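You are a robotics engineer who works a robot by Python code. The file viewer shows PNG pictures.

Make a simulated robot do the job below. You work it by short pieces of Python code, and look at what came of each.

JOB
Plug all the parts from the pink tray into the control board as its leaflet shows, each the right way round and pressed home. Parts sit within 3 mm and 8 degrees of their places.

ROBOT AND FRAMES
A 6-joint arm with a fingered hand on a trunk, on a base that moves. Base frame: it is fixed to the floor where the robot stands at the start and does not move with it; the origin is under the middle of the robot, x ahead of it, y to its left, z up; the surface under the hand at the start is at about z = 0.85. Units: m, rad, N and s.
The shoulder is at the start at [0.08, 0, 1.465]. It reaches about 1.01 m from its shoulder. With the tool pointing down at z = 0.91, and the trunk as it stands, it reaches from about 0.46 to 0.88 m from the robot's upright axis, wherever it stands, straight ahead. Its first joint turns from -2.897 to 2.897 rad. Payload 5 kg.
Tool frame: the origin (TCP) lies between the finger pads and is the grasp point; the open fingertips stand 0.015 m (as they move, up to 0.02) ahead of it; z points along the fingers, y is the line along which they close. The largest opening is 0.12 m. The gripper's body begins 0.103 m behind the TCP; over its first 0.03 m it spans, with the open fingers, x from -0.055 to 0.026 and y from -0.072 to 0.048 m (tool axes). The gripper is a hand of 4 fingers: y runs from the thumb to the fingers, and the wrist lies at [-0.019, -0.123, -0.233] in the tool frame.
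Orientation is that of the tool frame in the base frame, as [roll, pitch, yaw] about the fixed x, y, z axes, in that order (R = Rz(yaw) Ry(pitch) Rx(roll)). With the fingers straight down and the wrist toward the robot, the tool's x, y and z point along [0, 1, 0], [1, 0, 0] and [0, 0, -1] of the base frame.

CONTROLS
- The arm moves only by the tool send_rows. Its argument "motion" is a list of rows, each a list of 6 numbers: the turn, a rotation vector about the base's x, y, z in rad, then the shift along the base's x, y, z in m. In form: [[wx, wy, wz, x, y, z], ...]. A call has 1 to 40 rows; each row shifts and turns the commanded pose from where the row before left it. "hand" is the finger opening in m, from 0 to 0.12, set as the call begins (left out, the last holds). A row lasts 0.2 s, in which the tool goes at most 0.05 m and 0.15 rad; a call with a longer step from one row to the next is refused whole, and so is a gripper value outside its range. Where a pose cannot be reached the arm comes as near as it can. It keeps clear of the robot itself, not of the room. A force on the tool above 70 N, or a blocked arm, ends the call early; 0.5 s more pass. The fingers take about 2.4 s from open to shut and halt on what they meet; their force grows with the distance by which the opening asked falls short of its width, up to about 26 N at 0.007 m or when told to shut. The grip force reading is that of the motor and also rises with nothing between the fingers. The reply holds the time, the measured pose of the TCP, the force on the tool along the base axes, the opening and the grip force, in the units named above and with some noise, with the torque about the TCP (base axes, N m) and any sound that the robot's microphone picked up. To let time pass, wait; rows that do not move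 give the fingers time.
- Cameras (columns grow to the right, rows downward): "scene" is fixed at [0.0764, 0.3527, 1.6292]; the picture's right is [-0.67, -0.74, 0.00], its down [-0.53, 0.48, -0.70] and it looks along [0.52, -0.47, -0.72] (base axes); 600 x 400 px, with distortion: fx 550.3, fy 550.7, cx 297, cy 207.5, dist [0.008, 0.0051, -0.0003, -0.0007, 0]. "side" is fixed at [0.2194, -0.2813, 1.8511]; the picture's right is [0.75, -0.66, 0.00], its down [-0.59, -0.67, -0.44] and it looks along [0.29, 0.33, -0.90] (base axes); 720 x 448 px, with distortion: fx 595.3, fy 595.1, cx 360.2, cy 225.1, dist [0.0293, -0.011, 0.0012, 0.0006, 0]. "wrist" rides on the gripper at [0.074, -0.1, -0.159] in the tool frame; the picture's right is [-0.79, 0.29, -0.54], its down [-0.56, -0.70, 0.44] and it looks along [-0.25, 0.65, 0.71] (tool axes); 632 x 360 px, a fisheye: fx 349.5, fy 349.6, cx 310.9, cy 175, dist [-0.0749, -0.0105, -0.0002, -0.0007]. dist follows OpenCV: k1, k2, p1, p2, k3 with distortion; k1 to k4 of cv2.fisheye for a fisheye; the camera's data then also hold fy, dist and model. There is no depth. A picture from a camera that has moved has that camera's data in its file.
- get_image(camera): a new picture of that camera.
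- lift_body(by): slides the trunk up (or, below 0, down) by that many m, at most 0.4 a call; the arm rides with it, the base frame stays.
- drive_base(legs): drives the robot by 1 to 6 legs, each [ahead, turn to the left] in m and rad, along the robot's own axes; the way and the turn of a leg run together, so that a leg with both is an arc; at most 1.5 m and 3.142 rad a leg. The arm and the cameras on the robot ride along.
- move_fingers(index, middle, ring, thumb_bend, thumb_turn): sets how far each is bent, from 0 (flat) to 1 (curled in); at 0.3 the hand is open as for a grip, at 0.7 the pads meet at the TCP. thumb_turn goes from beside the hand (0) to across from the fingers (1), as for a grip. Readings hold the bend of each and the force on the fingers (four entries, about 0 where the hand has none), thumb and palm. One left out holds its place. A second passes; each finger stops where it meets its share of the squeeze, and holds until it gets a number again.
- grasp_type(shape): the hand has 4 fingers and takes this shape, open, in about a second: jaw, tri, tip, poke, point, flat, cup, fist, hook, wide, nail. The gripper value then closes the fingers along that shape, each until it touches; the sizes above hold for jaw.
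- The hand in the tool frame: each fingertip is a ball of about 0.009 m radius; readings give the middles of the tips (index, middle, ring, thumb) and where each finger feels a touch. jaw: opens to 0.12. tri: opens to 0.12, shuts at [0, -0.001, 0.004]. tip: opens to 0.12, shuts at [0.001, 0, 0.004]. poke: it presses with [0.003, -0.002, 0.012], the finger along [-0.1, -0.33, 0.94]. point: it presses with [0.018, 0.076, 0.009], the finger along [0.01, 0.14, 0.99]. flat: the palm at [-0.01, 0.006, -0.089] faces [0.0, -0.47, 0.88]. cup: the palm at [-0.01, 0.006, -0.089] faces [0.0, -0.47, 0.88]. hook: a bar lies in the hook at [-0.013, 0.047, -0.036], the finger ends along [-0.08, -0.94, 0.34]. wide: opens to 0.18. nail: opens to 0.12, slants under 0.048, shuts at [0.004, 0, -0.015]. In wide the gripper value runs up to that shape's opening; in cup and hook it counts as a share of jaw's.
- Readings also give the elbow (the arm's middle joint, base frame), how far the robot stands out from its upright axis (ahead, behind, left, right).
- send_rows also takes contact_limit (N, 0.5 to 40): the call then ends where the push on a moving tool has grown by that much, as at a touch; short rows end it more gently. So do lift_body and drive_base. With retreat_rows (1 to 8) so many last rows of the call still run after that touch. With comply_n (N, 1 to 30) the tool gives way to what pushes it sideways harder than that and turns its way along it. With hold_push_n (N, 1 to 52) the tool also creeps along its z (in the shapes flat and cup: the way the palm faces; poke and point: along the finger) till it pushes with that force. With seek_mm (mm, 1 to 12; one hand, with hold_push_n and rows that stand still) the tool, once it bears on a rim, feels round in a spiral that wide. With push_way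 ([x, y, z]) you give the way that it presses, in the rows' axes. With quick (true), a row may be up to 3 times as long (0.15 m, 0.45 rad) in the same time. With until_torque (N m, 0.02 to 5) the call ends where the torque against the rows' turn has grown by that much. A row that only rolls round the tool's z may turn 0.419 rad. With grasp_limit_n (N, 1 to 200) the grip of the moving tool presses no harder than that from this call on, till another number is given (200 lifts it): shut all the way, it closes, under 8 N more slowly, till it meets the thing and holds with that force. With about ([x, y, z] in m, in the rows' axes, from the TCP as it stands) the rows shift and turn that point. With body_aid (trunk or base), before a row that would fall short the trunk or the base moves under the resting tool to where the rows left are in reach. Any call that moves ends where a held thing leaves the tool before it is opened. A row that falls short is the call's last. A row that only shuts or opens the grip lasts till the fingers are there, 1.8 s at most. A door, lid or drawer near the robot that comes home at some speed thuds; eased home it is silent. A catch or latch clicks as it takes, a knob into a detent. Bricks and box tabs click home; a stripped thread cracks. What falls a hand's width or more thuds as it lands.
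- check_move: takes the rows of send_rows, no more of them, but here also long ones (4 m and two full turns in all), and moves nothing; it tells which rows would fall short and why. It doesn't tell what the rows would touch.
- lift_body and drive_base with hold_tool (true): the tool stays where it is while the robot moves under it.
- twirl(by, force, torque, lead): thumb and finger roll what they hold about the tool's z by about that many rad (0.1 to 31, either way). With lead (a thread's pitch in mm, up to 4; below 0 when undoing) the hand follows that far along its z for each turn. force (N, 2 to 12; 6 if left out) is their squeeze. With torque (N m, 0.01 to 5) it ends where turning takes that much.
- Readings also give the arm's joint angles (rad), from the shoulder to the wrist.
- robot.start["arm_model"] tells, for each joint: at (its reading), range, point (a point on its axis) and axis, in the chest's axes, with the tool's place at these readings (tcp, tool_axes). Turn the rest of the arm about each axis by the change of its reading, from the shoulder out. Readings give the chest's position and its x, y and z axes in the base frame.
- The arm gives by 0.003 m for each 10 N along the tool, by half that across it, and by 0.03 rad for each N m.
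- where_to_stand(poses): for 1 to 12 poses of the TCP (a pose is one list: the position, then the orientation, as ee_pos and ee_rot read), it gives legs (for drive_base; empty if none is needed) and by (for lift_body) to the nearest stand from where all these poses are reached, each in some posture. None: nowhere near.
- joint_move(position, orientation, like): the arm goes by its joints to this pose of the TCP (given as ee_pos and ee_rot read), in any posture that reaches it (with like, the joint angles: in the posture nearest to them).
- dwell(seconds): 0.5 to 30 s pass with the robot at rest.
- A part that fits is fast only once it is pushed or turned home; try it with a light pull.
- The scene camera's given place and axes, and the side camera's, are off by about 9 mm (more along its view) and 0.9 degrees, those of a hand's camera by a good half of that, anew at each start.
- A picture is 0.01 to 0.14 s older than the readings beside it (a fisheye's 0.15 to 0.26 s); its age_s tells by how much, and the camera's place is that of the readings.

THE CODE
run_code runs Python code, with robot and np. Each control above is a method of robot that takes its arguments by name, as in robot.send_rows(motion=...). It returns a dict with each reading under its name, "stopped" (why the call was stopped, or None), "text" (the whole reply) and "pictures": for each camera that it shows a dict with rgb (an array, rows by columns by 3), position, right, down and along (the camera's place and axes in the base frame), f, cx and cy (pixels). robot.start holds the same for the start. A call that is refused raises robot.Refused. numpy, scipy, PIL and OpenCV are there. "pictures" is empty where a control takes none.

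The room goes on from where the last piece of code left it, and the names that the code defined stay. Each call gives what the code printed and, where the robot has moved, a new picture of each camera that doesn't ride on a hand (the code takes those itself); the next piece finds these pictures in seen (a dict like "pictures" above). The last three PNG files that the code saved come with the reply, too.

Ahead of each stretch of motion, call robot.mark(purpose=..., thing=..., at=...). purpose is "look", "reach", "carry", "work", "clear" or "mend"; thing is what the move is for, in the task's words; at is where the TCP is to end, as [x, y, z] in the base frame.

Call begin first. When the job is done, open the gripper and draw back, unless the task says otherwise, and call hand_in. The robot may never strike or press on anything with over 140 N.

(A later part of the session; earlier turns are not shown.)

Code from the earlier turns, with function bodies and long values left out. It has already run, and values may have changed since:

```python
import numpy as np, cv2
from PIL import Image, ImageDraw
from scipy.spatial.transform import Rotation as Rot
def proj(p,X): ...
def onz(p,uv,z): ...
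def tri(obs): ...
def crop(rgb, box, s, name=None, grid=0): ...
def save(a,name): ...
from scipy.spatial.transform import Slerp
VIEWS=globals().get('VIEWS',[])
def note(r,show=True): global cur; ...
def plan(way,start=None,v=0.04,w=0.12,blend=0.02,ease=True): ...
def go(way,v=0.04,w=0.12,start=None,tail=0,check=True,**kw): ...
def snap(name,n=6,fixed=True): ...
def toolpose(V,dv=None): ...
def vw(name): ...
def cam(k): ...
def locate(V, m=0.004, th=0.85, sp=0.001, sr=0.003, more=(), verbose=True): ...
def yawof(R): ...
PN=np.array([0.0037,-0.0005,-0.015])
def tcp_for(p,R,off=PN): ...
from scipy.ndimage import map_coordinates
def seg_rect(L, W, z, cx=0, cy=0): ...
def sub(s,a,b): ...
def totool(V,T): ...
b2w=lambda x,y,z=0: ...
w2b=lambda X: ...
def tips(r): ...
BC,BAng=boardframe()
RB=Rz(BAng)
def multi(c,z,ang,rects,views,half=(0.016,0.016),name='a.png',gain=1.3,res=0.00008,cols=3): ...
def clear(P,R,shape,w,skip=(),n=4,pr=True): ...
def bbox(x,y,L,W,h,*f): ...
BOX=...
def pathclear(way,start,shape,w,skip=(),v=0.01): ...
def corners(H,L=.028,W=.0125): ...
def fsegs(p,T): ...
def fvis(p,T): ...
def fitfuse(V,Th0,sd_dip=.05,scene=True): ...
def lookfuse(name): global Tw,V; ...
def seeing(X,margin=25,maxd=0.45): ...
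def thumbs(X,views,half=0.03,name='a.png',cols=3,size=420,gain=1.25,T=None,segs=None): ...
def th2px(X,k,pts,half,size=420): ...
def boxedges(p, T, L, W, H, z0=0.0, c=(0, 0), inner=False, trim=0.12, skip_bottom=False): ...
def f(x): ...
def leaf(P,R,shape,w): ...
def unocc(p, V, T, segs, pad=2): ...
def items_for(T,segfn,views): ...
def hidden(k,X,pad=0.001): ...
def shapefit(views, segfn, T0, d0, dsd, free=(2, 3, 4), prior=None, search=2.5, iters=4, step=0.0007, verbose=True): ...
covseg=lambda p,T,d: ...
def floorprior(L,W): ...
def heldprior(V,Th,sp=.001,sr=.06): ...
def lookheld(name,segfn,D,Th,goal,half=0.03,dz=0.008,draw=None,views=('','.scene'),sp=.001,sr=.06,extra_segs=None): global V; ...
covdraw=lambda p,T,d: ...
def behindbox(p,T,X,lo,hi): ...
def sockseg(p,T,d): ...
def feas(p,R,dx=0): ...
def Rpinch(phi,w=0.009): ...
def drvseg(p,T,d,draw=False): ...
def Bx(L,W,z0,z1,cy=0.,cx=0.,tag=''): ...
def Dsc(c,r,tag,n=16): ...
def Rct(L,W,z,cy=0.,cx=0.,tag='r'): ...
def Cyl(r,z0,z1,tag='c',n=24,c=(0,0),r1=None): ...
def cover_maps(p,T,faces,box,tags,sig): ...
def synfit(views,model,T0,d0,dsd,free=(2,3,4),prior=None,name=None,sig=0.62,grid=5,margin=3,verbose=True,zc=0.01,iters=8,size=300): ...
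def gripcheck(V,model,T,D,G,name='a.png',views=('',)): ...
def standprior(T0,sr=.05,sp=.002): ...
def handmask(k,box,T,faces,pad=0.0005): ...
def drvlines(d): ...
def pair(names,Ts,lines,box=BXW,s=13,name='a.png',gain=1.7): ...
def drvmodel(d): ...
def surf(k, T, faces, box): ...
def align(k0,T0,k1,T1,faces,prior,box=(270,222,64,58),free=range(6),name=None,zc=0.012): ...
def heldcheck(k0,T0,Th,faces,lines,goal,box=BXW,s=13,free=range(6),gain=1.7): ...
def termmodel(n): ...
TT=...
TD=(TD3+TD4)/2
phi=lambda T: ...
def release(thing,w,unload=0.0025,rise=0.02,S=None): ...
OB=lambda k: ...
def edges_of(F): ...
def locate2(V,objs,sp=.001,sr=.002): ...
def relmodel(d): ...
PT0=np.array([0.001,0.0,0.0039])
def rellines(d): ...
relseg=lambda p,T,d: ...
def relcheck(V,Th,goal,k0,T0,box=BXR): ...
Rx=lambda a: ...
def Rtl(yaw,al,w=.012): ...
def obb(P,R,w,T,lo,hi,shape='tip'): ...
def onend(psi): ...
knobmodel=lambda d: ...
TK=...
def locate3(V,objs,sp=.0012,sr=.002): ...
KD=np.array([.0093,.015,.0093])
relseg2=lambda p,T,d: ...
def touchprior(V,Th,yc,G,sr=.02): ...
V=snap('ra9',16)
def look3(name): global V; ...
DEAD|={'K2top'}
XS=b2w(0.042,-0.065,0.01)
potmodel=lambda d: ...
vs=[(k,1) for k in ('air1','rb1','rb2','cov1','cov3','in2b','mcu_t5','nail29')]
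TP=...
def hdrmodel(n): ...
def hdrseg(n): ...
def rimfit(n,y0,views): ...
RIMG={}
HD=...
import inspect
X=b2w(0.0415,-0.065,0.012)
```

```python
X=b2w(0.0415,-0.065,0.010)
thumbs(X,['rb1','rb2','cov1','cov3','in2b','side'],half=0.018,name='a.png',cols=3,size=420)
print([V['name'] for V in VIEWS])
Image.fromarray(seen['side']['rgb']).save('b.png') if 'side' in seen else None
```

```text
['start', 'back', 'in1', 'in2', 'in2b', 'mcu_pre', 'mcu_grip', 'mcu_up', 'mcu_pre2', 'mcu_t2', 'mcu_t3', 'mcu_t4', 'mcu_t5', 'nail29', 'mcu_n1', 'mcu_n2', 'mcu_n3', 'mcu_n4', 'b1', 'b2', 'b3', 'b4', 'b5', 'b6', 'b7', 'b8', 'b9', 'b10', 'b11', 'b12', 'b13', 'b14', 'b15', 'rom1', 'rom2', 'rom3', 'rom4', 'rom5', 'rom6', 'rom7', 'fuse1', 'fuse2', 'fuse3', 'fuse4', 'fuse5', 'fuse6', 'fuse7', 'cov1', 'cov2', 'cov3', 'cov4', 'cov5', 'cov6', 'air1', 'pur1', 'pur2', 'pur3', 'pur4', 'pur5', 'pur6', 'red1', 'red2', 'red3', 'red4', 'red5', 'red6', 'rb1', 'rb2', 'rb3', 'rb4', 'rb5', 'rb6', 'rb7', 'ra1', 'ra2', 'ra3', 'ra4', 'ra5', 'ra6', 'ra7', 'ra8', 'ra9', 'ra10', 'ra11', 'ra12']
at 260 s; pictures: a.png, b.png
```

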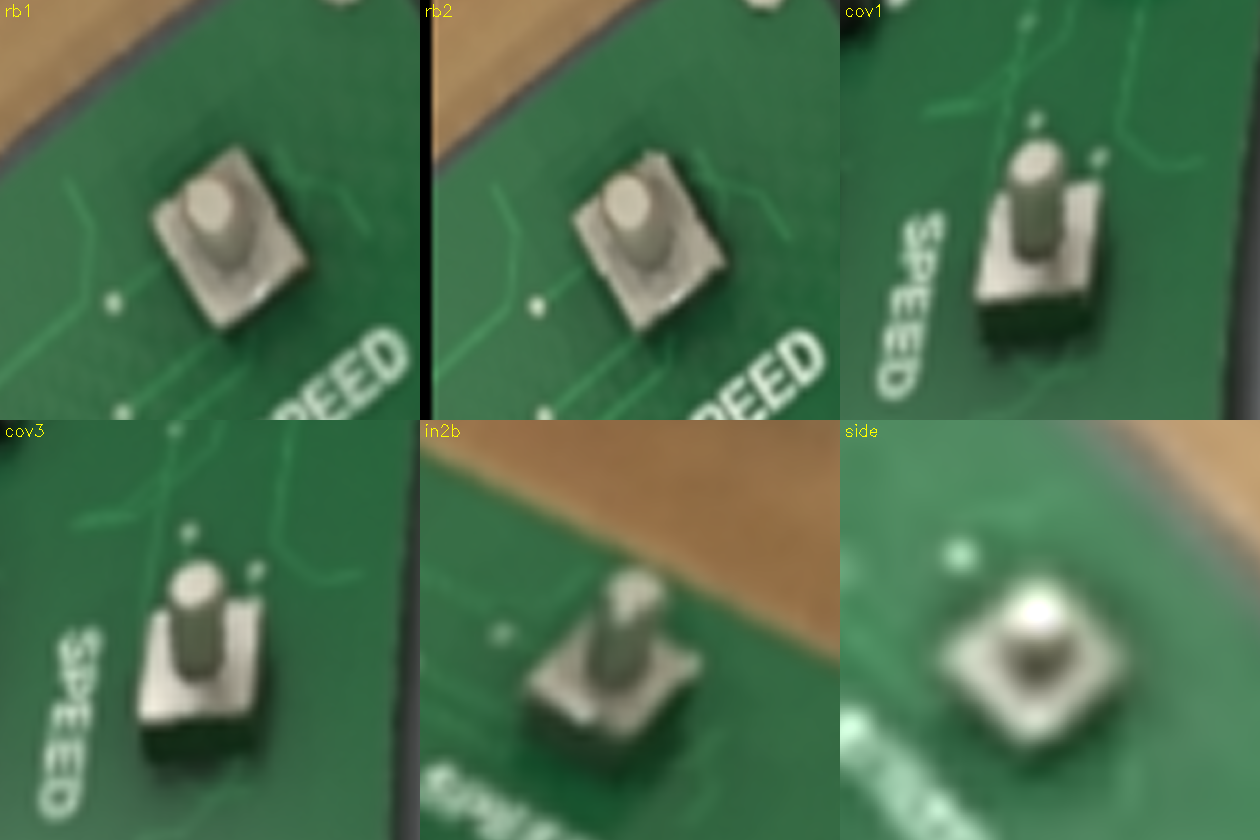

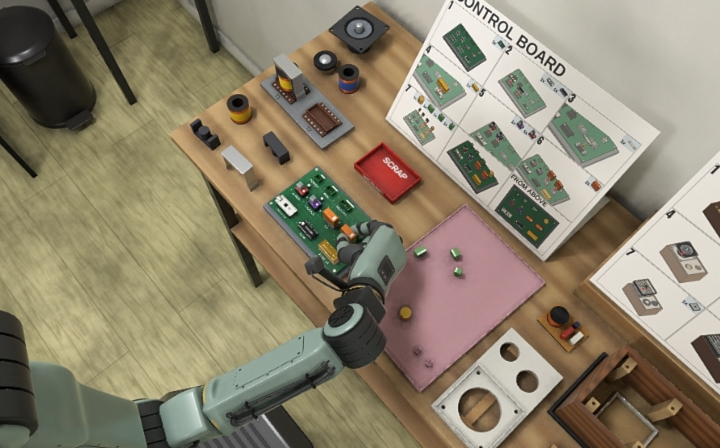

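```python
def th2uv(k,X,half,size,uv):
    p=cam(k); u=proj(p,X); L=np.linalg.norm(np.asarray(X)-p['position']); h=half/L*p['f']
    return np.array([u[0]-h+uv[0]*2*h/size,u[1]-h+uv[1]*2*h/size])
X=b2w(0.0415,-0.065,0.010)
o={'rb1':(207,204),'rb2':(205,201),'cov1':(196,163),'cov3':(196,165),'in2b':(214,174),'side':(199,185)}
Xt,e=tri([(cam(k),th2uv(k,X,.018,420,u)) for k,u in o.items()]); print(Xt,w2b(Xt),e)
for nm,o in {'a':{'rb1':(238,147),'rb2':(237,150),'cov1':(262,183),'cov3':(263,182)},'b':{'rb1':(307,262),'rb2':(305,262),'cov1':(247,296),'cov3':(248,297)},'c':{'rb1':(222,330),'rb2':(221,331),'cov1':(137,300),'cov3':(139,302)},'d':{'rb1':(151,217),'rb2':(152,218),'cov1':(156,192),'cov3':(157,193)}}.items():
    for k in o: print(nm,k,np.round(w2b(onz(cam(k),th2uv(k,X,.018,420,o[k]),BC[2]+.006))*1000,1))
```

```text
[0.5363 0.0613 0.8864] [ 0.0403 -0.0649  0.0156] [array([-0.21, -0.1 ]), array([-0.07,  0.06]), array([0.03, 0.22]), array([-0.1 ,  0.17]), array([-0.07, -0.46]), array([-0.01,  0.19])]
a rb1 [ 45.8 -71.    6. ]
a rb2 [ 45.8 -70.7   6. ]
a cov1 [ 45.9 -58.9   6. ]
a cov3 [ 46.2 -59.2   6. ]
b rb1 [ 33.9 -71.    6. ]
b rb2 [ 34.  -70.9   6. ]
b cov1 [ 46.1 -71.4   6. ]
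b cov3 [ 45.9 -71.4   6. ]
c rb1 [ 34.  -59.6   6. ]
c rb2 [ 34.  -59.6   6. ]
c cov1 [ 34.3 -70.4   6. ]
c cov3 [ 34.4 -70.6   6. ]
d rb1 [ 45.7 -59.1   6. ]
d rb2 [ 45.8 -59.1   6. ]
d cov1 [ 34.3 -58.5   6. ]
d cov3 [ 34.8 -59.    6. ]
at 260 s; pictures: none, as the robot has not moved
```

```python
SH=b2w(0.0401,-0.0650,0.0158)
BOX['s_pot']=bbox(.0401,-.065,.012,.012,.006); BOX['s_shaft']=bbox(.0401,-.065,.006,.006,.016,'c')
print('trunk dz      -0.2 -0.15  -0.1 -0.05     0  0.05  0.09')
for y in (-90,-60,-45,0,45,60,90):
    R=Rpinch(y,.0186)
    print('knob pick',y,feas(TK[0]+[0,0,.014],R),' | put',feas(SH+[0,0,.004],R),end='  ')
    clear(tcp_for(b2w(.0401,-.065,.0065+.011),R,PT0),R,'tip',.0186+.007,skip=('s_pot','s_shaft'),n=2)
for k in ('t4','t3','t2'):
    n=int(k[1]); ph=phi(TT[k]); S_=b2w(HD[n][0],HD[n][1],.0165)
    for yi in (-90,0,90):
        w=.0115 if yi==0 else n*.00508
        yp=(yi+ph+180)%360-180
        print(k,'put',yi,feas(S_,Rpinch(yi,w)),'| pick %.0f'%yp,feas(TT[k][0]+[0,0,.02],Rpinch(yp,w)),end=' ')
        R=Rpinch(yi,w); clear(tcp_for(S_,R,PT0),R,'tip',w+.007,skip=('s_'+k,),n=2)
```

```text
trunk dz      -0.2 -0.15  -0.1 -0.05     0  0.05  0.09
knob pick -90    --    --  1.84  1.74  1.61  1.46  1.33  | put    --    --    --    --  1.36  1.21  1.06  [(4.6, 'board', 'tnail'), (14.0, 's_t4', 'thumb')]
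knob pick -60  2.20  2.13  2.04  1.93  1.80  1.66  1.53  | put    --  1.91  1.83  1.73  1.62  1.48  1.35  [(4.6, 'board', 'tnail'), (5.8, 's_K1', 'thumb')]
knob pick -45  2.28  2.20  2.10  1.99  1.87  1.73  1.60  | put  2.08  2.01  1.93  1.83  1.72  1.58  1.46  [(-1.4, 's_K2', 'thumb'), (3.9, 's_K1', 'thumb')]
knob pick 0  2.31  2.23  2.13  2.02  1.89  1.75  1.63  | put  2.24  2.17  2.09  1.99  1.87  1.74  1.62  [(-10.3, 's_K2', 'thumb'), (4.6, 'board', 'tnail')]
knob pick 45  2.06  1.99  1.90  1.80  1.67  1.53  1.39  | put  2.09  2.03  1.95  1.85  1.73  1.60  1.48  [(2.8, 's_K2', 'thumb'), (4.6, 'board', 'tnail')]
knob pick 60    --  1.88  1.79  1.69  1.56  1.41  1.27  | put  1.99  1.93  1.85  1.75  1.63  1.50  1.37  [(4.6, 'board', 'tnail'), (10.4, 's_K2', 'thumb')]
knob pick 90    --    --    --    --  1.32  1.15  0.98  | put    --    --  1.61  1.51  1.38  1.23  1.09  [(4.6, 'board', 'tnail'), (15.1, 's_t4', 'index')]
t4 put -90    --    --    --    --  1.24  1.07  0.90 | pick 170    --    --    --    --    --    --    -- [(2.5, 's_t3', 'thumb'), (3.6, 'board', 'tnail')]
t4 put 0  2.19  2.13  2.04  1.94  1.82  1.69  1.57 | pick -100    --    --    --  1.25  1.10  0.90  0.67 [(-4.7, 's_K1', 'thumb'), (3.6, 'board', 'tnail')]
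t4 put 90    --  1.69  1.60  1.50  1.38  1.23  1.08 | pick -10  2.08  2.01  1.93  1.82  1.70  1.56  1.43 [(3.6, 'board', 'tnail'), (3.7, 's_t3', 'index')]
t3 put -90    --    --    --    --  1.13  0.95  0.75 | pick 73  1.38  1.30  1.20  1.07  0.90  0.64    -- [(0.1, 's_t2', 'thumb'), (3.6, 'board', 'tnail')]
t3 put 0  2.16  2.09  2.00  1.90  1.79  1.65  1.53 | pick 163    --    --    --    --    --    --    -- [(-1.4, 's_capY', 'tnail'), (1.4, 's_Yhs', 'thumb')]
t3 put 90    --  1.69  1.61  1.51  1.38  1.23  1.09 | pick -107    --    --  1.11  0.97  0.77  0.38    -- [(1.4, 's_t2', 'index'), (2.9, 's_t4', 'thumb')]
t2 put -90    --    --    --    --  1.01  0.80  0.52 | pick 22  1.87  1.80  1.71  1.61  1.48  1.33  1.19 [(1.7, 's_t3', 'index'), (3.5, 'board', 'tnail')]
t2 put 0  2.11  2.04  1.96  1.86  1.74  1.61  1.49 | pick 112    --    --  0.73  0.45    --    --    -- [(-0.9, 's_capX', 'tnail'), (1.6, 's_Xhs', 'thumb')]
t2 put 90  1.75  1.68  1.60  1.50  1.38  1.22  1.07 | pick -158    --    --    --    --    --    --    -- [(0.4, 's_t3', 'thumb'), (3.5, 'board', 'tnail')]
at 260 s; pictures: none, as the robot has not moved
```

```python
for V_ in VIEWS:
    r=V_['r']; 
    if V_['name'] in ('mcu_grip','mcu_up','mcu_n1','mcu_n2','mcu_n3','mcu_n4','b1','rom2','rom3','rom4','rom7','fuse2','fuse3','fuse4','cov2','cov3','cov4','cov6','pur2','pur3','pur4','pur6','red2','red3','red6','rb2','rb3','rb4','rb7'):
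        print(V_['name'],r['shape'],r['ee_pos'],np.round(r['ee_rot'],2),'open',r['opening'],'grip',r['grip_force'],r['fingertips'][0],r['fingertips'][3],r.get('touch'))
print(PN,PT0)
for n in ['Rnail','Rn','Rlevel']: print(n,n in globals())
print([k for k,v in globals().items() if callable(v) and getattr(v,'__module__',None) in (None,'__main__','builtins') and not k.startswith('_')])
```

```text
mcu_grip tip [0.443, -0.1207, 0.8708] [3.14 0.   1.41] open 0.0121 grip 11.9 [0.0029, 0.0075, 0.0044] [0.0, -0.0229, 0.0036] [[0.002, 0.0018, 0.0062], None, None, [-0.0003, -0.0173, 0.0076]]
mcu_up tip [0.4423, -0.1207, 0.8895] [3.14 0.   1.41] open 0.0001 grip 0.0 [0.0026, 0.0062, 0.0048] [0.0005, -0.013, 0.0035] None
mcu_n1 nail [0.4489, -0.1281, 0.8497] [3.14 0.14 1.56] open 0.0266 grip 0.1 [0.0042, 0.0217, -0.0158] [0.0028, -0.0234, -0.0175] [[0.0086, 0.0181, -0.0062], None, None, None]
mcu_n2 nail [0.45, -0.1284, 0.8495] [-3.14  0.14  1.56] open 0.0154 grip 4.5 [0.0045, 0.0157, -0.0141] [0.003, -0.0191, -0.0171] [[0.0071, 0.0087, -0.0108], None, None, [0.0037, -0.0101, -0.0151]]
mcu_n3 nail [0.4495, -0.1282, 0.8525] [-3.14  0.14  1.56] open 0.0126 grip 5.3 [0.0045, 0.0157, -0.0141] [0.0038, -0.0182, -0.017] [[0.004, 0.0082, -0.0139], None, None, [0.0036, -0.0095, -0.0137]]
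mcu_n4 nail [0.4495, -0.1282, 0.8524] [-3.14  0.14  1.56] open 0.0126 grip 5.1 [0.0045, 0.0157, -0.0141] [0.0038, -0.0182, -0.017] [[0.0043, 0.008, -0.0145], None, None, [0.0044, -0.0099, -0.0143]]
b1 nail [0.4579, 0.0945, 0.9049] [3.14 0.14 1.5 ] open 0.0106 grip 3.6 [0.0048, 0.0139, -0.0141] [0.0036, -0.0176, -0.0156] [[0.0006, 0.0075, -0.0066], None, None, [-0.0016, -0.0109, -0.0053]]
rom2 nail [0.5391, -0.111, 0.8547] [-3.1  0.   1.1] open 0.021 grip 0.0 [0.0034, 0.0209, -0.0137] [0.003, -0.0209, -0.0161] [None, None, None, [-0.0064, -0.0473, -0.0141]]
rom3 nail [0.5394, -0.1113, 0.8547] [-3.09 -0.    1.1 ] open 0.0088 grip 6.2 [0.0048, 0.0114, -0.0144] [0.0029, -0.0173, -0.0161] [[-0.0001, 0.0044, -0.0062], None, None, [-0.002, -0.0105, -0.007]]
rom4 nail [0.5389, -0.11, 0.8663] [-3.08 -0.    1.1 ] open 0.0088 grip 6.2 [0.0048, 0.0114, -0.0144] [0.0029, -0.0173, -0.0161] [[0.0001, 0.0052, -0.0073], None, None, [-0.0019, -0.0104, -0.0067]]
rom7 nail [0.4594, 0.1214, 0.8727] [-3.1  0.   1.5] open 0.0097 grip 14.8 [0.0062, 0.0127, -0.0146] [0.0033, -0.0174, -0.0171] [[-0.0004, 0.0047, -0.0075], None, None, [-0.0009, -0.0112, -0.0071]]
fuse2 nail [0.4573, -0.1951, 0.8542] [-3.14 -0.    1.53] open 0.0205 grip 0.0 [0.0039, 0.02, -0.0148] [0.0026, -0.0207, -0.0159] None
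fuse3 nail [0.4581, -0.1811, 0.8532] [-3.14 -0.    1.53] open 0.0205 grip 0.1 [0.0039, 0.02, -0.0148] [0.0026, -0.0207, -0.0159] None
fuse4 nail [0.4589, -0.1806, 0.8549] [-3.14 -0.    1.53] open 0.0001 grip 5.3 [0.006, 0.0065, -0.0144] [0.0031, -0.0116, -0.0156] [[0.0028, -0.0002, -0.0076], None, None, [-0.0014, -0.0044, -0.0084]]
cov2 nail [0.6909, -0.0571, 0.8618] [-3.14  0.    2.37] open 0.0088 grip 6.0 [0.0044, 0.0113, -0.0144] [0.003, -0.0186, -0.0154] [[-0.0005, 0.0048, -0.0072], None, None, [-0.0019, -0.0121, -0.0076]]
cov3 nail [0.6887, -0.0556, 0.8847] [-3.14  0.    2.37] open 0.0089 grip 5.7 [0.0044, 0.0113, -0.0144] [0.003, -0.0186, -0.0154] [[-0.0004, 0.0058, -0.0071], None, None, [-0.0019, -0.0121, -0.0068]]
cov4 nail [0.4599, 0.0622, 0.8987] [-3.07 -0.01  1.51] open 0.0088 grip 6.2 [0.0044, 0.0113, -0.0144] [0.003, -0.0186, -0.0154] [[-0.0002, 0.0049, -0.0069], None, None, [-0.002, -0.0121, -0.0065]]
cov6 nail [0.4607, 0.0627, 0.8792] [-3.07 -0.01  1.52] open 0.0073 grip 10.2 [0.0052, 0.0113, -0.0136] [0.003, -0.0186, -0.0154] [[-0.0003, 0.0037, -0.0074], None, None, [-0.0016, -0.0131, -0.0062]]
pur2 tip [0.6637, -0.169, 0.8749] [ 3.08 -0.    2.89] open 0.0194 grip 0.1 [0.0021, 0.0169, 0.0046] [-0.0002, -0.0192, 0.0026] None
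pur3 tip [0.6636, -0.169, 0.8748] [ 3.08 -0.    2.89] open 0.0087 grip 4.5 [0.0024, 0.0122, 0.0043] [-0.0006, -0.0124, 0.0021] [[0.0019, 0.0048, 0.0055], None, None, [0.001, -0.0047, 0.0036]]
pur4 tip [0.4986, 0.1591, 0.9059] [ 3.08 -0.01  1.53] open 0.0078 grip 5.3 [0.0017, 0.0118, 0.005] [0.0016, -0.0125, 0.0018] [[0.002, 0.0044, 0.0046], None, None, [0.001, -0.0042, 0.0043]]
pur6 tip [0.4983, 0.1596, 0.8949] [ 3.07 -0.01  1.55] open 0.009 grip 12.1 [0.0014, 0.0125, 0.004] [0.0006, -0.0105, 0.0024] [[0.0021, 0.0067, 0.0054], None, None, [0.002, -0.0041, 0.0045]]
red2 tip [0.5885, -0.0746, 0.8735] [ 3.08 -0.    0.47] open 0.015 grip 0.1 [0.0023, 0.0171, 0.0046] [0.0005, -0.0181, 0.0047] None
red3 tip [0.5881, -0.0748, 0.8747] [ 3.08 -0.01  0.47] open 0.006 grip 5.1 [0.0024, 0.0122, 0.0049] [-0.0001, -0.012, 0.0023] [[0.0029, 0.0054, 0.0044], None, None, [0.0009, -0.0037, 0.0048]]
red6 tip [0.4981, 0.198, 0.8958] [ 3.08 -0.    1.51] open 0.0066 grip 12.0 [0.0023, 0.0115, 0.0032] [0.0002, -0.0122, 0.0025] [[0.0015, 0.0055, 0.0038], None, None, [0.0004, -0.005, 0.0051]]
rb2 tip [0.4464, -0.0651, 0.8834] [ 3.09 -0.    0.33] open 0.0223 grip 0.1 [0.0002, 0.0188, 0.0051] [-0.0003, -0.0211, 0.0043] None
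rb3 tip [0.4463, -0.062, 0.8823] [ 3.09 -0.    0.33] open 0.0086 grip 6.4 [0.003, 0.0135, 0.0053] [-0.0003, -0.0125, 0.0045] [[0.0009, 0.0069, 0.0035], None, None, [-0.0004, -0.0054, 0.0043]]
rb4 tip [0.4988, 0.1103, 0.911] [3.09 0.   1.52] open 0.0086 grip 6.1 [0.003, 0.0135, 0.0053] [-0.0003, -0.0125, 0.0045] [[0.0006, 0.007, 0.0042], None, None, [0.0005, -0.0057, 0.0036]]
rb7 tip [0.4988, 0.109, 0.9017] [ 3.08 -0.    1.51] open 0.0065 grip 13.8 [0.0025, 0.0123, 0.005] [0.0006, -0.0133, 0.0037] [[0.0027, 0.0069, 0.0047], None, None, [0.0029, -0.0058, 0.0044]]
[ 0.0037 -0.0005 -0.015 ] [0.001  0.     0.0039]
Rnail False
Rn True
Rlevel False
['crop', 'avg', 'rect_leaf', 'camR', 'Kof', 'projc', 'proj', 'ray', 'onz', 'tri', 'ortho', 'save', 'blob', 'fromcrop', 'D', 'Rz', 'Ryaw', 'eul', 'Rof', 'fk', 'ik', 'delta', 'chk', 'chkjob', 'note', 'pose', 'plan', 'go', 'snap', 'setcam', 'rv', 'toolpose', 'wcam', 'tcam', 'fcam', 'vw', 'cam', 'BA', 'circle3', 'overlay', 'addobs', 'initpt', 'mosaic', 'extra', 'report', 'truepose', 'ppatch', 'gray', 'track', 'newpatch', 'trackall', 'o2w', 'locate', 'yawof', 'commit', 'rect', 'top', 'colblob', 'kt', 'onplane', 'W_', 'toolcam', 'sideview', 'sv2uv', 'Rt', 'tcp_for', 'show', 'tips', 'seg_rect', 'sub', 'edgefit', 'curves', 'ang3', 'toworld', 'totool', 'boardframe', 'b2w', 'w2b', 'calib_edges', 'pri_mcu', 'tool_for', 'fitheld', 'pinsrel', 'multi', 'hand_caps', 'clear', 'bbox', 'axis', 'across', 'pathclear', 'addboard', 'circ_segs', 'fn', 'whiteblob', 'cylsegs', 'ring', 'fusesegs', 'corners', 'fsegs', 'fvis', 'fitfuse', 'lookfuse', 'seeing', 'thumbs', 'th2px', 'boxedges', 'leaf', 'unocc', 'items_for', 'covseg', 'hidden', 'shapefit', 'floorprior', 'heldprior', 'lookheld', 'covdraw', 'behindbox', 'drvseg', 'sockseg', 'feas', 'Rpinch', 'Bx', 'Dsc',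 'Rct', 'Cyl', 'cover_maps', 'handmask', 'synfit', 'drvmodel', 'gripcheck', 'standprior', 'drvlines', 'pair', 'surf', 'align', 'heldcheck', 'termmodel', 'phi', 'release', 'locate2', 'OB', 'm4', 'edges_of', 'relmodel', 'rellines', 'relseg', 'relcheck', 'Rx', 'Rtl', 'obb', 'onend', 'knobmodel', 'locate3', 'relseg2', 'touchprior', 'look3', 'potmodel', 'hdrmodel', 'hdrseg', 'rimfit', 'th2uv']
at 260 s; pictures: none, as the robot has not moved
```

```python
BOX['t2']=(TT['t2'][0][0],TT['t2'][0][1],phi(TT['t2']),.0096,.0118,.8728)
BOX['t3']=(TT['t3'][0][0],TT['t3'][0][1],phi(TT['t3']),.0146,.0118,.8728)
BOX['t4']=(TT['t4'][0][0],TT['t4'][0][1],phi(TT['t4']),.0197,.0118,.8728)
T=TT['t3']; yp=phi(T)+90-360
for al in (0,-10,-15,-20):
  for w in (.021,.0235):
    R=Rtl(yp,al,.0146); G=T[0]+[0,0,.0158]; P=tcp_for(G,R,PT0)
    print(al,w,feas(P,R),end=' '); clear(P,R,'tip',w,skip=('t3',),n=3)
for al in (0,-15):
    R=Rtl(90.5,al,.0146); P=tcp_for(b2w(.0438,.0351,.0165),R,PT0); print('put',al,feas(P,R),end=' '); clear(P,R,'tip',.0146+.004,skip=('s_t3',),n=3)
thumbs(np.array([.612,-.088,.865]),[v[0] for v in sorted(seeing([.612,-.088,.865]),key=lambda a:a[1])[:6]],half=.035,name='a.png')
print(sorted(seeing([.612,-.088,.865]),key=lambda a:a[1])[:14])
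```

```text
0 0.021    --    --  1.11  0.97  0.77  0.39    -- [(0.6, 't2', 'index'), (2.9, 'floor', 'tnail'), (33.7, 'rimL', 'thumb')]
0 0.0235    --    --  1.11  0.97  0.77  0.39    -- [(-0.2, 't2', 'index'), (2.8, 'floor', 'tnail'), (32.6, 'rimL', 'thumb')]
-10 0.021    --    --    --  0.67    --    --    -- [(1.6, 't2', 'index'), (2.4, 'floor', 'tnail'), (33.9, 'rimL', 'thumb')]
-10 0.0235    --    --    --  0.67    --    --    -- [(0.8, 't2', 'index'), (2.3, 'floor', 'tnail'), (32.9, 'rimL', 'thumb')]
-15 0.021    --    --    --  0.33    --    --    -- [(2.1, 't2', 'index'), (2.2, 'floor', 'tnail'), (34.0, 'rimL', 'thumb')]
-15 0.0235    --    --    --  0.33    --    --    -- [(1.3, 't2', 'index'), (2.1, 'floor', 'tnail'), (32.9, 'rimL', 'thumb')]
-20 0.021    --    --  0.37    --    --    --    -- [(2.2, 'floor', 'tnail'), (2.5, 't2', 'index'), (34.0, 'rimL', 'thumb')]
-20 0.0235    --    --  0.37    --    --    --    -- [(1.7, 't2', 'index'), (2.1, 'floor', 'tnail'), (32.9, 'rimL', 'thumb')]
put 0    --  1.69  1.61  1.51  1.38  1.24  1.09 [(2.9, 's_t2', 'index'), (3.7, 'board', 'tnail'), (4.5, 's_t4', 'thumb')]
put -15  1.95  1.89  1.81  1.71  1.59  1.45  1.32 [(3.0, 'board', 'tnail'), (3.0, 's_t2', 'index'), (4.5, 's_t4', 'thumb')]
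[('ra5', 0.164, (184, 85)), ('ra4', 0.169, (175, 89)), ('rom2', 0.215, (282, 120)), ('rom3', 0.215, (282, 120)), ('rom1', 0.222, (269, 131)), ('rom4', 0.223, (274, 131)), ('pur2', 0.24, (249, 124)), ('pur3', 0.24, (249, 124)), ('pur1', 0.263, (231, 146)), ('rb2', 0.265, (167, 61)), ('rb3', 0.266, (168, 60)), ('rb1', 0.279, (162, 79)), ('fuse4', 0.294, (278, 27)), ('fuse3', 0.295, (279, 26))]
at 260 s; pictures: a.png
```

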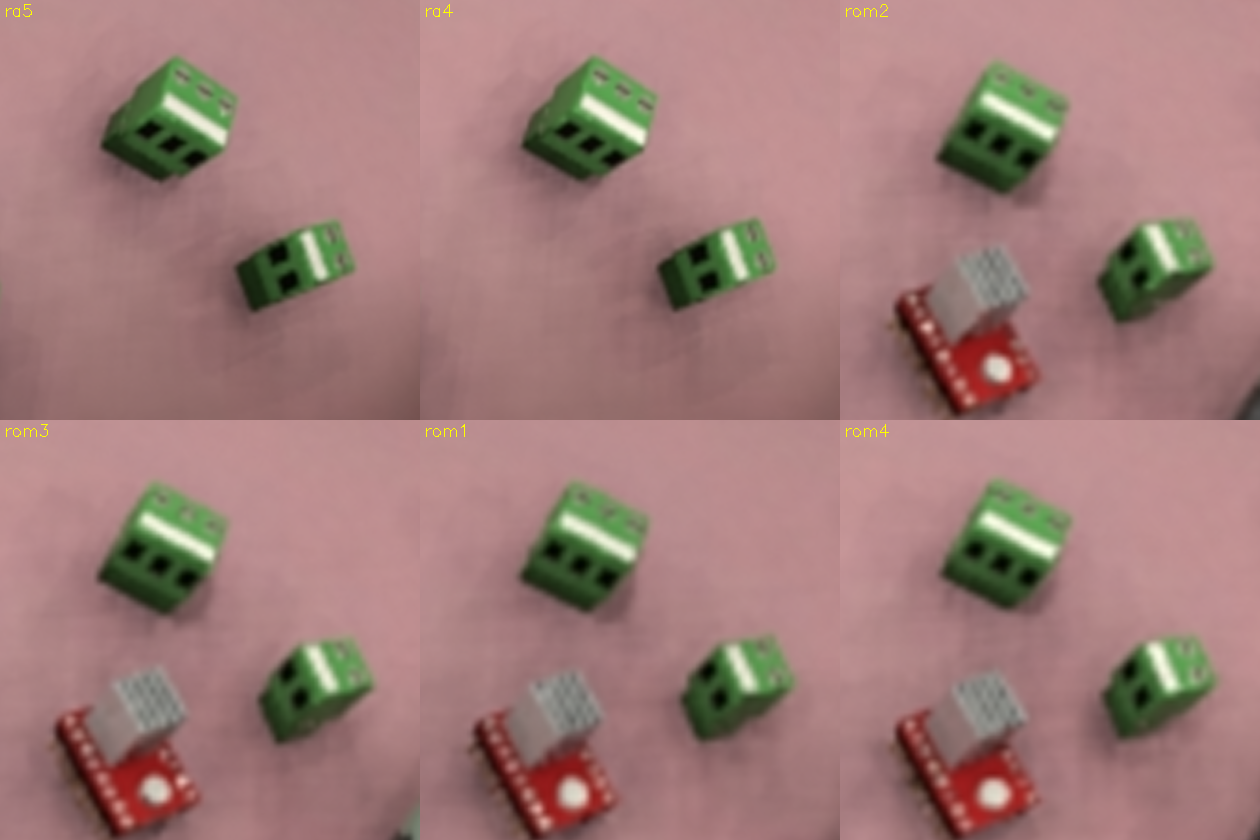

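```python
T=TT['t2']; yp=phi(T)-90
for al in (0,10,15,20,25,30):
    R=Rtl(yp,al,.0096); P=tcp_for(T[0]+[0,0,.0158],R,PT0)
    print(al,'pick',feas(P,R),end=' '); clear(P,R,'tip',.0186,skip=('t2',),n=2)
    R=Rtl(-89.5,al,.0096); P=tcp_for(b2w(.0438,.0701,.0165),R,PT0); print('   put ',feas(P,R),'|',feas(P+[0,0,.03],R),end=' '); clear(P,R,'tip',.0096+.005,skip=('s_t2',),n=3)
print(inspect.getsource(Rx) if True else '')
print(toolpose(vw('ra12')), V['name'])
```

```text
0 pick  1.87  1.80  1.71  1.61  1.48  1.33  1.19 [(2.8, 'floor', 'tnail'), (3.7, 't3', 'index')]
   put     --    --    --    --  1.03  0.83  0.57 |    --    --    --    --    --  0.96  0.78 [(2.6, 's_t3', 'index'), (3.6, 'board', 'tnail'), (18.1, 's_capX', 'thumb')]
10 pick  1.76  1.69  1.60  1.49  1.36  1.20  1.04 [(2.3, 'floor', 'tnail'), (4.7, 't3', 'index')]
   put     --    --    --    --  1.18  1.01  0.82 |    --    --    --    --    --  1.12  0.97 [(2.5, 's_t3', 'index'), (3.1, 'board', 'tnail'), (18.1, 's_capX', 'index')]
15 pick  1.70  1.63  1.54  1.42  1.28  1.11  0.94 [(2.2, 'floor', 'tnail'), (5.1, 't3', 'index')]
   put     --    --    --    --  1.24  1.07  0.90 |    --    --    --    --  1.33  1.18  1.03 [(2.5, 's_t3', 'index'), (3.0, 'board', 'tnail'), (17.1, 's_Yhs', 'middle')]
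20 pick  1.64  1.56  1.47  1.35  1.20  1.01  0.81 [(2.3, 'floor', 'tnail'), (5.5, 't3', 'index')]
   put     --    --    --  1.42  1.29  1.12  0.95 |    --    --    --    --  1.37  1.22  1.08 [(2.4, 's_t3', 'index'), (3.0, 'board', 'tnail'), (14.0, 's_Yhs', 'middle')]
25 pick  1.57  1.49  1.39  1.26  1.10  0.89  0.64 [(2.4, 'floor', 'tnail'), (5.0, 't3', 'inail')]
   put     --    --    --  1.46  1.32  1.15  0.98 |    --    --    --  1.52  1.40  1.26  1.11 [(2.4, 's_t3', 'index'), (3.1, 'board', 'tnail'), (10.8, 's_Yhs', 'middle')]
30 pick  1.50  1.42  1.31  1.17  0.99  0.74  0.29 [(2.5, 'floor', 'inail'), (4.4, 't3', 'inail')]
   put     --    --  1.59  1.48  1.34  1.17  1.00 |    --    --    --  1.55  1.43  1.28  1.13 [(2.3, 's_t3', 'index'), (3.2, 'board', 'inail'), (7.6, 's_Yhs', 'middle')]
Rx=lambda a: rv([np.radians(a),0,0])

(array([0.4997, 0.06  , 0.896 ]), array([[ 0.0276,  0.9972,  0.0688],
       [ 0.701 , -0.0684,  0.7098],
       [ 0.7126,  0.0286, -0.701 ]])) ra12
at 260 s; pictures: none, as the robot has not moved
```

```python
T=TT['t2']
for al in (0,-10,-15,-20):
    R=Rtl(phi(T),al,.0118); P=tcp_for(T[0]+[0,0,.0158],R,PT0)
    print(al,'t2 pick',feas(P,R),'|',feas(P+[0,0,.03],R),end=' '); clear(P,R,'tip',.021,skip=('t2',),n=2)
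    R=Rtl(.5,al,.0118); P=tcp_for(b2w(.0438,.0701,.0165),R,PT0); print('   put ',feas(P,R),end=' '); clear(P,R,'tip',.0118+.002,skip=('s_t2',),n=3)
T=TT['t4']; R4=Rpinch(phi(T)+90,.0197); PG=tcp_for(T[0]+[0,0,.0158],R4,PT0)+R4@[0,.001,0]
print(PG,feas(PG,R4)); clear(PG,R4,'tip',.029,skip=('t4',))
S0=toolpose(vw('ra12')); S1=(S0[0]+[0,0,.02],S0[1])
Rm=Slerp([0,1],Rot.from_matrix([S0[1],R4]))
way=[(S0[0]+[0.002,-.008,.036],Rm(.1).as_matrix()),(np.array([.545,.005,.928]),Rm(.6).as_matrix()),(PG+[0,0,.024],R4)]
pathclear(way,S1,'tip',.029,skip=())
print(len(plan(way,S1)))
```

```text
0 t2 pick    --    --  0.72  0.43    --    --    -- |    --    --    --  0.63    --    --    -- [(2.8, 'floor', 'tnail'), (11.0, 't3', 'index')]
   put   2.12  2.05  1.97  1.87  1.76  1.62  1.50 [(0.7, 's_capX', 'thumb'), (3.7, 'board', 'tnail'), (4.0, 's_Xhs', 'thumb')]
-10 t2 pick    --    --  0.95  0.78  0.48    --    -- |    --    --    --  0.89  0.69    --    -- [(2.2, 'floor', 'tnail'), (11.1, 't3', 'index')]
   put   2.06  1.99  1.91  1.81  1.70  1.56  1.44 [(0.7, 's_capX', 'thumb'), (3.2, 'board', 'tnail'), (3.9, 's_Xhs', 'thumb')]
-15 t2 pick    --    --  1.03  0.88  0.64    --    -- |    --    --    --  0.98  0.80  0.48    -- [(2.1, 'floor', 'tnail'), (11.1, 't3', 'index')]
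   put   2.02  1.95  1.87  1.77  1.66  1.52  1.39 [(0.7, 's_capX', 'thumb'), (3.0, 'board', 'tnail'), (3.7, 's_Xhs', 'thumb')]
-20 t2 pick    --    --  1.10  0.95  0.74  0.21    -- |    --    --    --  1.05  0.88  0.62    -- [(2.0, 'floor', 'tnail'), (11.2, 't3', 'index')]
   put   1.98  1.91  1.83  1.73  1.61  1.47  1.34 [(0.8, 's_capX', 'thumb'), (3.0, 'board', 'tnail'), (3.5, 's_Xhs', 'thumb')]
[ 0.5828 -0.0375  0.8722]  2.08  2.01  1.92  1.82  1.70  1.56  1.43
[(2.9, 'floor', 'tnail'), (10.4, 'rimL', 'tnail'), (20.7, 't3', 'index'), (38.2, 't2', 'ring')]
path: least room at [0.5127 0.0401 0.931 ] [(12.4, 's_K2', 'tnail'), (32.2, 's_shaft', 'inail')]
8
at 260 s; pictures: none, as the robot has not moved
```

```python
S=release('relay',0.022,unload=0.001)
robot.mark(purpose='reach',thing='4-pin green terminal',at=[float(x) for x in PG])
r=go(way,start=S,hand=0.029); tips(r)
V=snap('t4a'); locate(V)
save(V['wrist']['f32']*1.2,'a.png')
```

```text
t 261.8 stop None pos [0.5021, 0.0587, 0.9173] rot [3.105, -0.794, 1.524] F [-0.2, -0.4, 0.4] M [0.0, -0.01, 0.0] open 0.0225 grip 0.0 ff [0.1, 0.1, 0.1, 0.0, 0.0, 0.0]
t 263.9 stop None pos [0.5858, -0.0387, 0.8975] rot [3.102, 0.0, 1.335] F [-0.4, -0.6, 0.6] M [0.04, -0.02, 0.01] open 0.0258 grip 0.1 ff [0.1, 0.0, 0.0, 0.1, 0.0, 0.0]
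   tips [0.0009, 0.0227, 0.0047] [0.0005, -0.0256, 0.0039] touch None mean None heard None
t4a marks 3 / 3 rms 0.21 pos [ 0.5835 -0.0372  0.8969] yaw -13.47 | vis-ee [-2.3  1.5 -0.6] [1.  0.6 0.7] | vis-cam [ 1.3  0.4 -2.1 -0.2  1.   1. ]
at 264 s; pictures: scene, side, a.png
```

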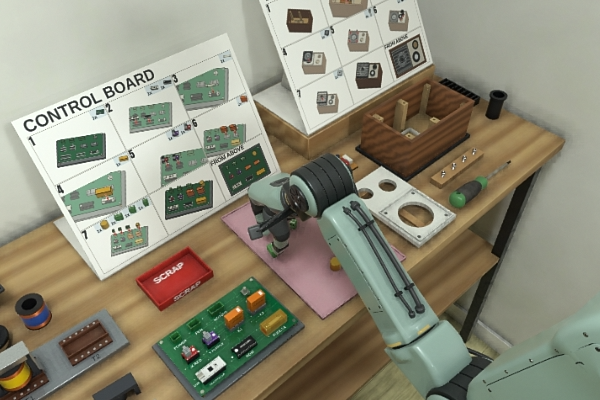

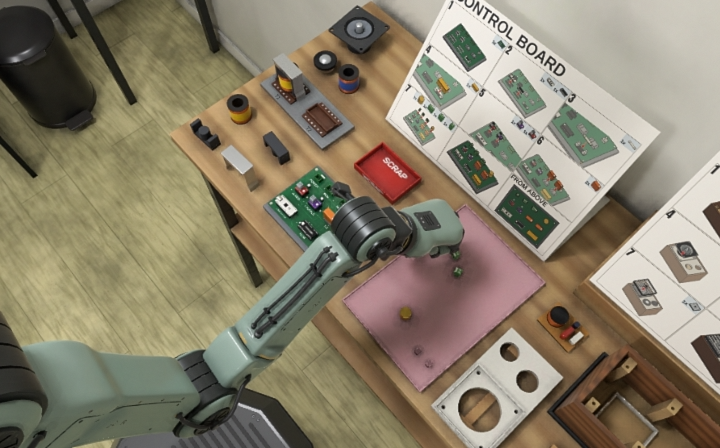

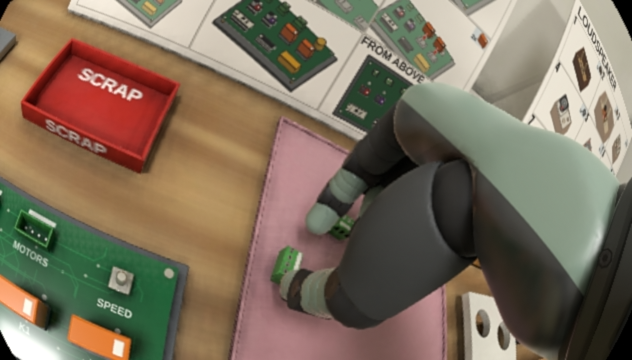

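```python
print(yawof(R4),PG)
G4=np.array([0,0,.0158])
T1=gripcheck(V,termmodel(4),TT['t4'],TD,G4,name='a.png',views=('',))
vs=[v[0] for v in sorted(seeing(TT['t4'][0]+[0,0,.015]),key=lambda a:a[1])][:8]; print(vs)
thumbs(TT['t4'][0]+[0,0,.012],['t4a']+vs[:5],half=.02,name='b.png',T=TT['t4'],segs=edges_of(termmodel(4)(TD)[:10]))
thumbs(b2w(.003,-.04,.017),['t4a','t4a.scene'] if False else ['t4a'],half=.05,name='c.png',cols=1,size=700)
```

```text
-13.148443503437061 [ 0.5828 -0.0375  0.8722]
syn [ 0.582  -0.037   0.8525] [   0.     0.  -100.6] d  sd [4.1 0.1 0. ] [('t4a', 5.6)]
grip point in tool [-0.1 -2.6 28.5] rel yaw -87.1
['ra5', 'ra4', 'cov2', 'cov1', 'rom2', 'rom3', 'cov3', 'rom1']
at 264 s; pictures: a.png, b.png, c.png
```

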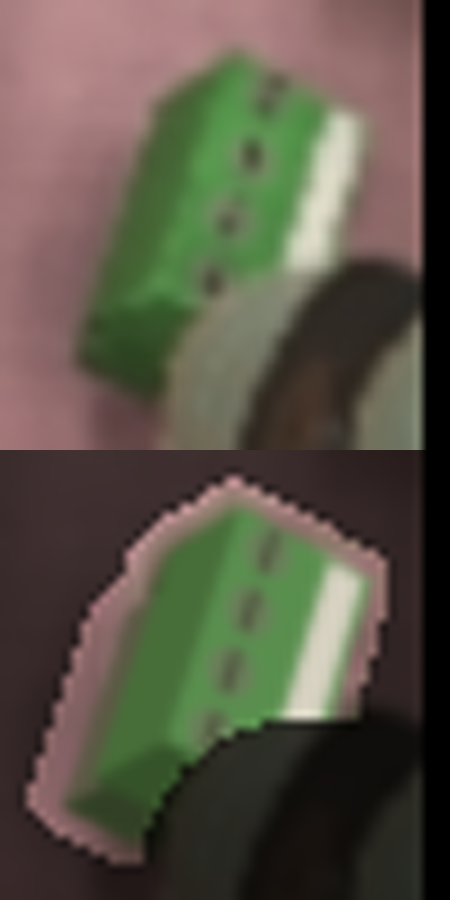

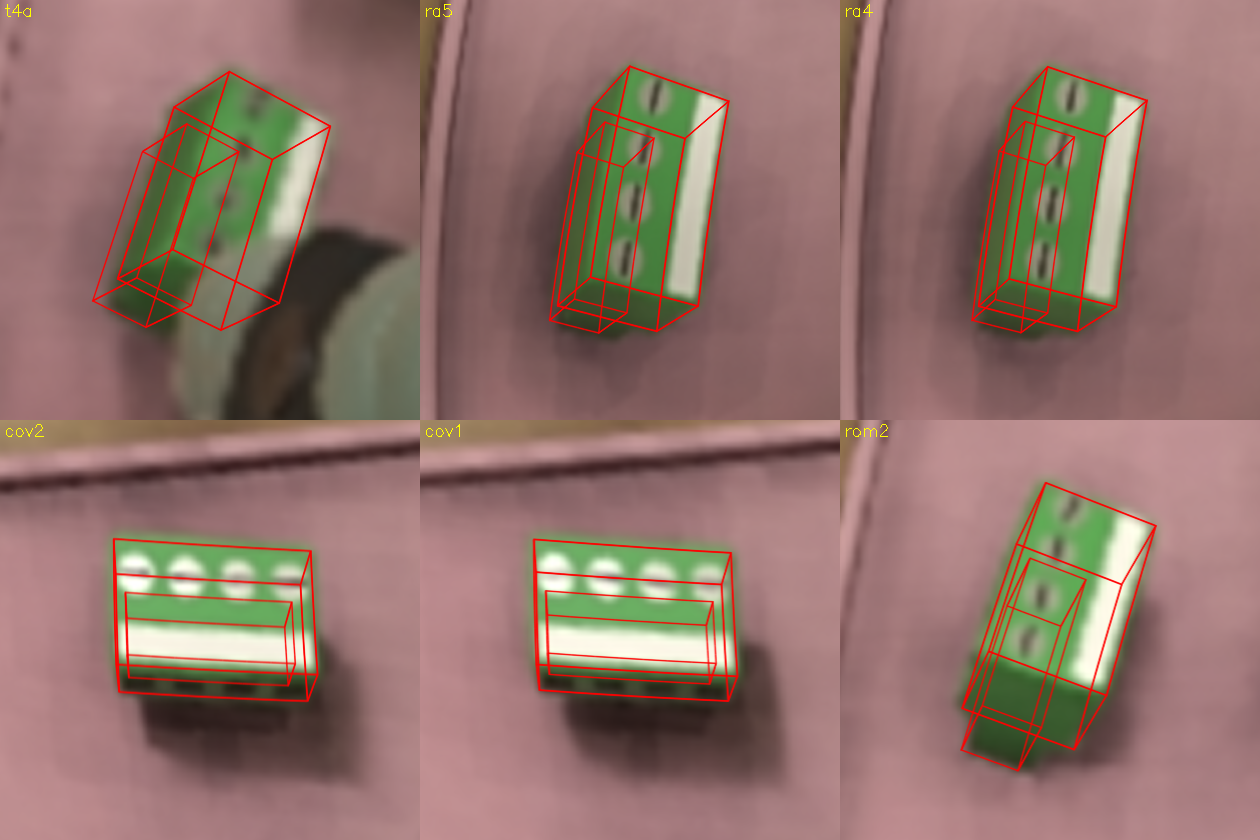

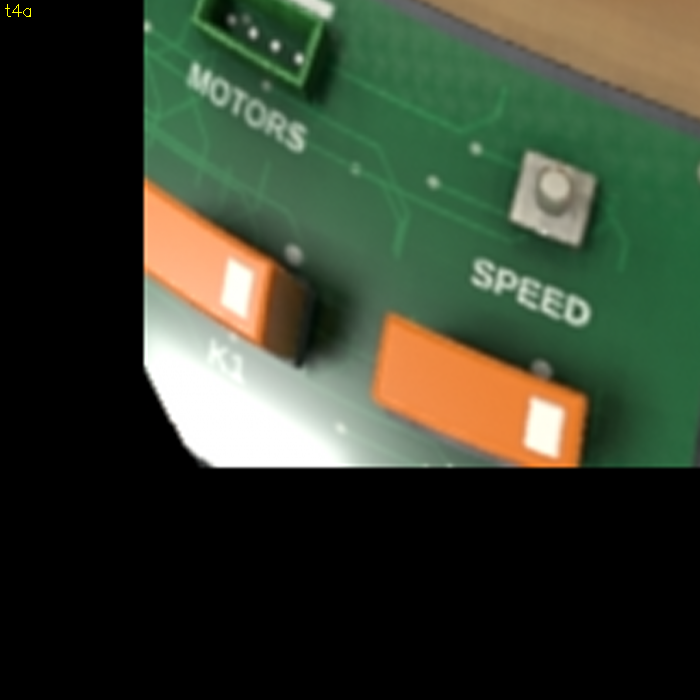

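```python
T4=T1; PO=np.array([.001,-.0013,.0039])
R4=Rpinch(phi(T4)+90,.0197); PG=tcp_for(T4[0]+G4,R4,PO)
robot.mark(purpose='reach',thing='4-pin green terminal',at=[float(x) for x in PG])
r=go([(PG,R4)],v=0.012,start=toolpose(V),contact_limit=3); tips(r)
Vp=V; V=snap('t4b'); locate(V)
T1=gripcheck(V,termmodel(4),T4,TD,G4,name='a.png')
save(crop(V['wrist']['f32']*1.4,(240,190,380,310),7),'b.png')
```

```text
t 265.3 stop None pos [0.5856, -0.0389, 0.874] rot [3.102, -0.002, 1.335] F [1.5, -0.6, -0.6] M [0.0, -0.05, 0.01] open 0.0258 grip 0.1 ff [0.1, 0.0, 0.0, 0.1, 0.0, 0.0]
   tips [0.0009, 0.0227, 0.0047] [0.0005, -0.0256, 0.0039] touch None mean None heard None
t4b marks 2 / 2 rms 0.15 pos [ 0.5831 -0.0386  0.8731] yaw -13.50 | vis-ee [-2.5  0.3 -0.9] [-0.4 -0.4  0.2] | vis-cam [ 0.3  0.1 -2.1  0.9  0.9  0.3]
syn [ 0.5816 -0.0363  0.8525] [   0.     0.  -100.8] d  sd [3. 0. 0.] [('t4b', 6.4)]
grip point in tool [ 1.9 -2.2  4.7] rel yaw -87.3
at 265 s; pictures: scene, side, a.png, b.png
```

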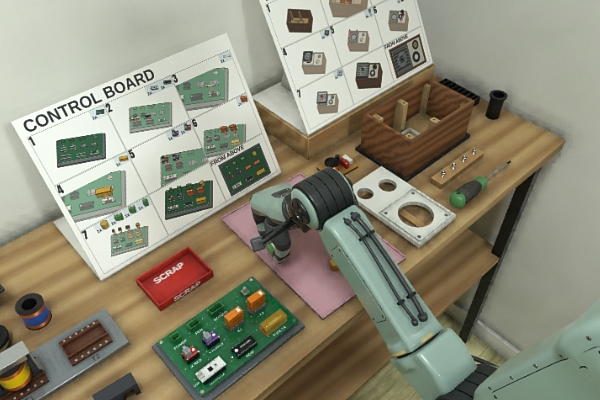

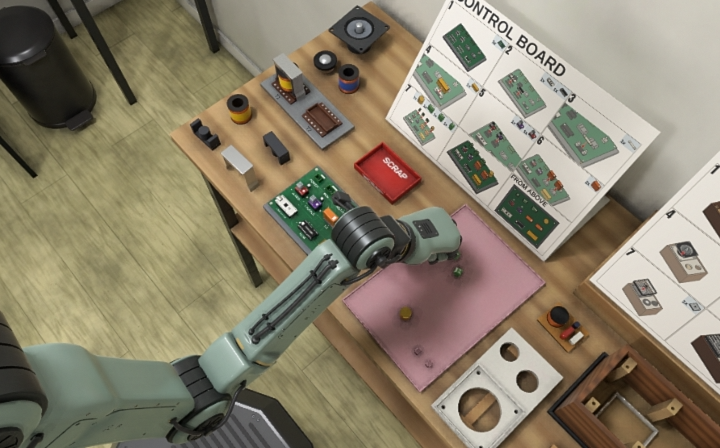

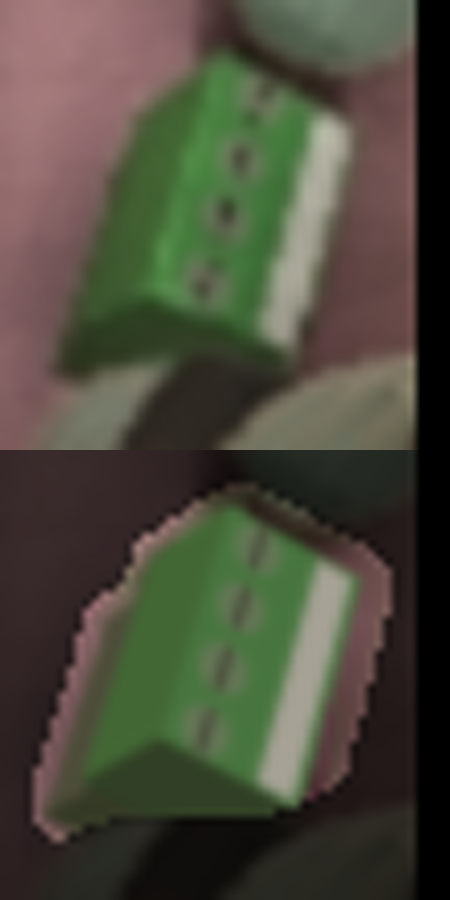

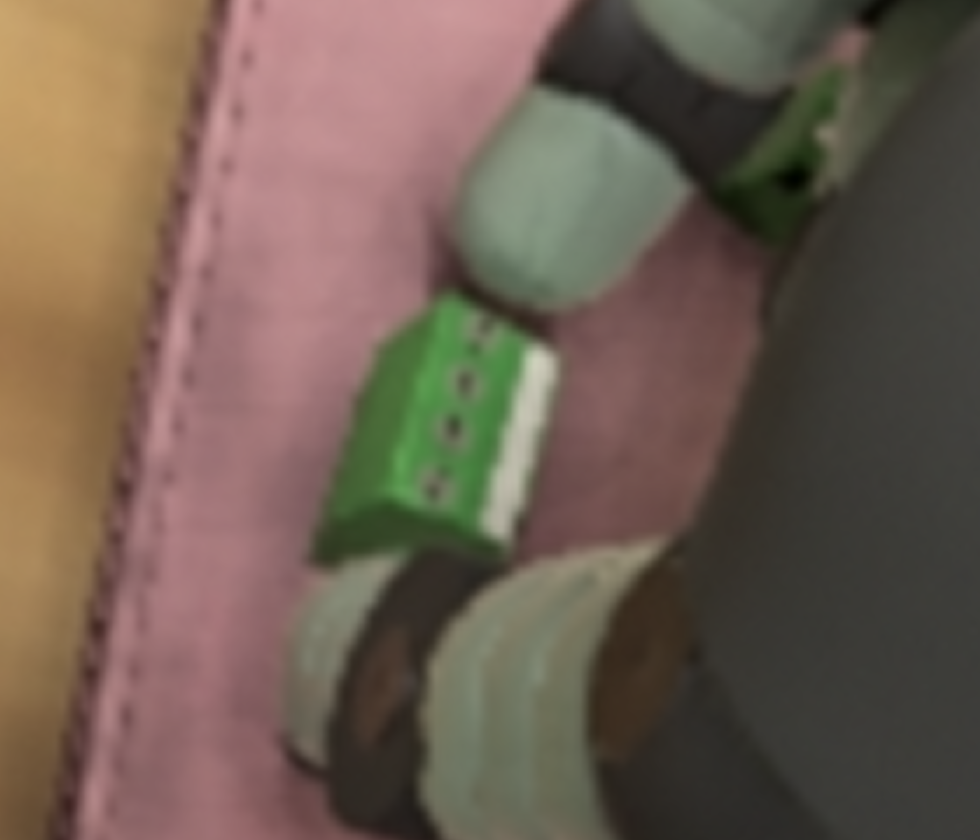

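```python
T4=T1; P,R=toolpose(V); PG=tcp_for(T4[0]+G4,R,PO); d=PG-P; print(d)
robot.mark(purpose='reach',thing='4-pin green terminal',at=[float(x) for x in PG])
r=note(robot.send_rows(motion=[[0,0,0,*map(float,d)],[0.]*6,[0.]*6],hand=0.0,grasp_limit_n=6)); tips(r)
V=snap('t4c'); locate(V)
T1,_=synfit([('t4c',1)],termmodel(4),T4,TD,[0]*len(TD),free=range(6),prior=standprior(T4),name='a.png',size=450)
Th=totool(V,T1); print('grip point in tool',np.round((Th[0]+Th[1]@G4)*1000,1))
```

```text
[-0.0006  0.0011 -0.0009]
t 266.3 stop None pos [0.5841, -0.0366, 0.8717] rot [3.102, -0.002, 1.335] F [-0.1, 0.0, -0.6] M [-0.02, -0.02, -0.01] open 0.0154 grip 5.5 ff [5.4, 0.0, 0.0, 0.0, 5.3, 0.0]
   tips [0.0015, 0.0151, 0.0054] [0.0, -0.0194, 0.0039] touch [[0.0011, 0.0093, 0.0051], None, None, [-0.0006, -0.0109, 0.0046]] mean [-0.32, -0.12, 0.31] heard None
t4c marks 2 / 2 rms 0.24 pos [ 0.5827 -0.0371  0.8704] yaw -13.35 | vis-ee [-1.4 -0.5 -1.3] [-1.5 -1.8  2.8] | vis-cam [-0.1 -0.  -0.7 -0.8  1.1 -0.4]
syn [ 0.5826 -0.0378  0.8525] [  1.   -4.4 -99. ] d  sd [ 7.5 10.3  5.5  0.2  0.1  0.2] [('t4c', 5.2)]
grip point in tool [ 0.5 -0.4  2.2]
at 266 s; pictures: scene, side, a.png
```

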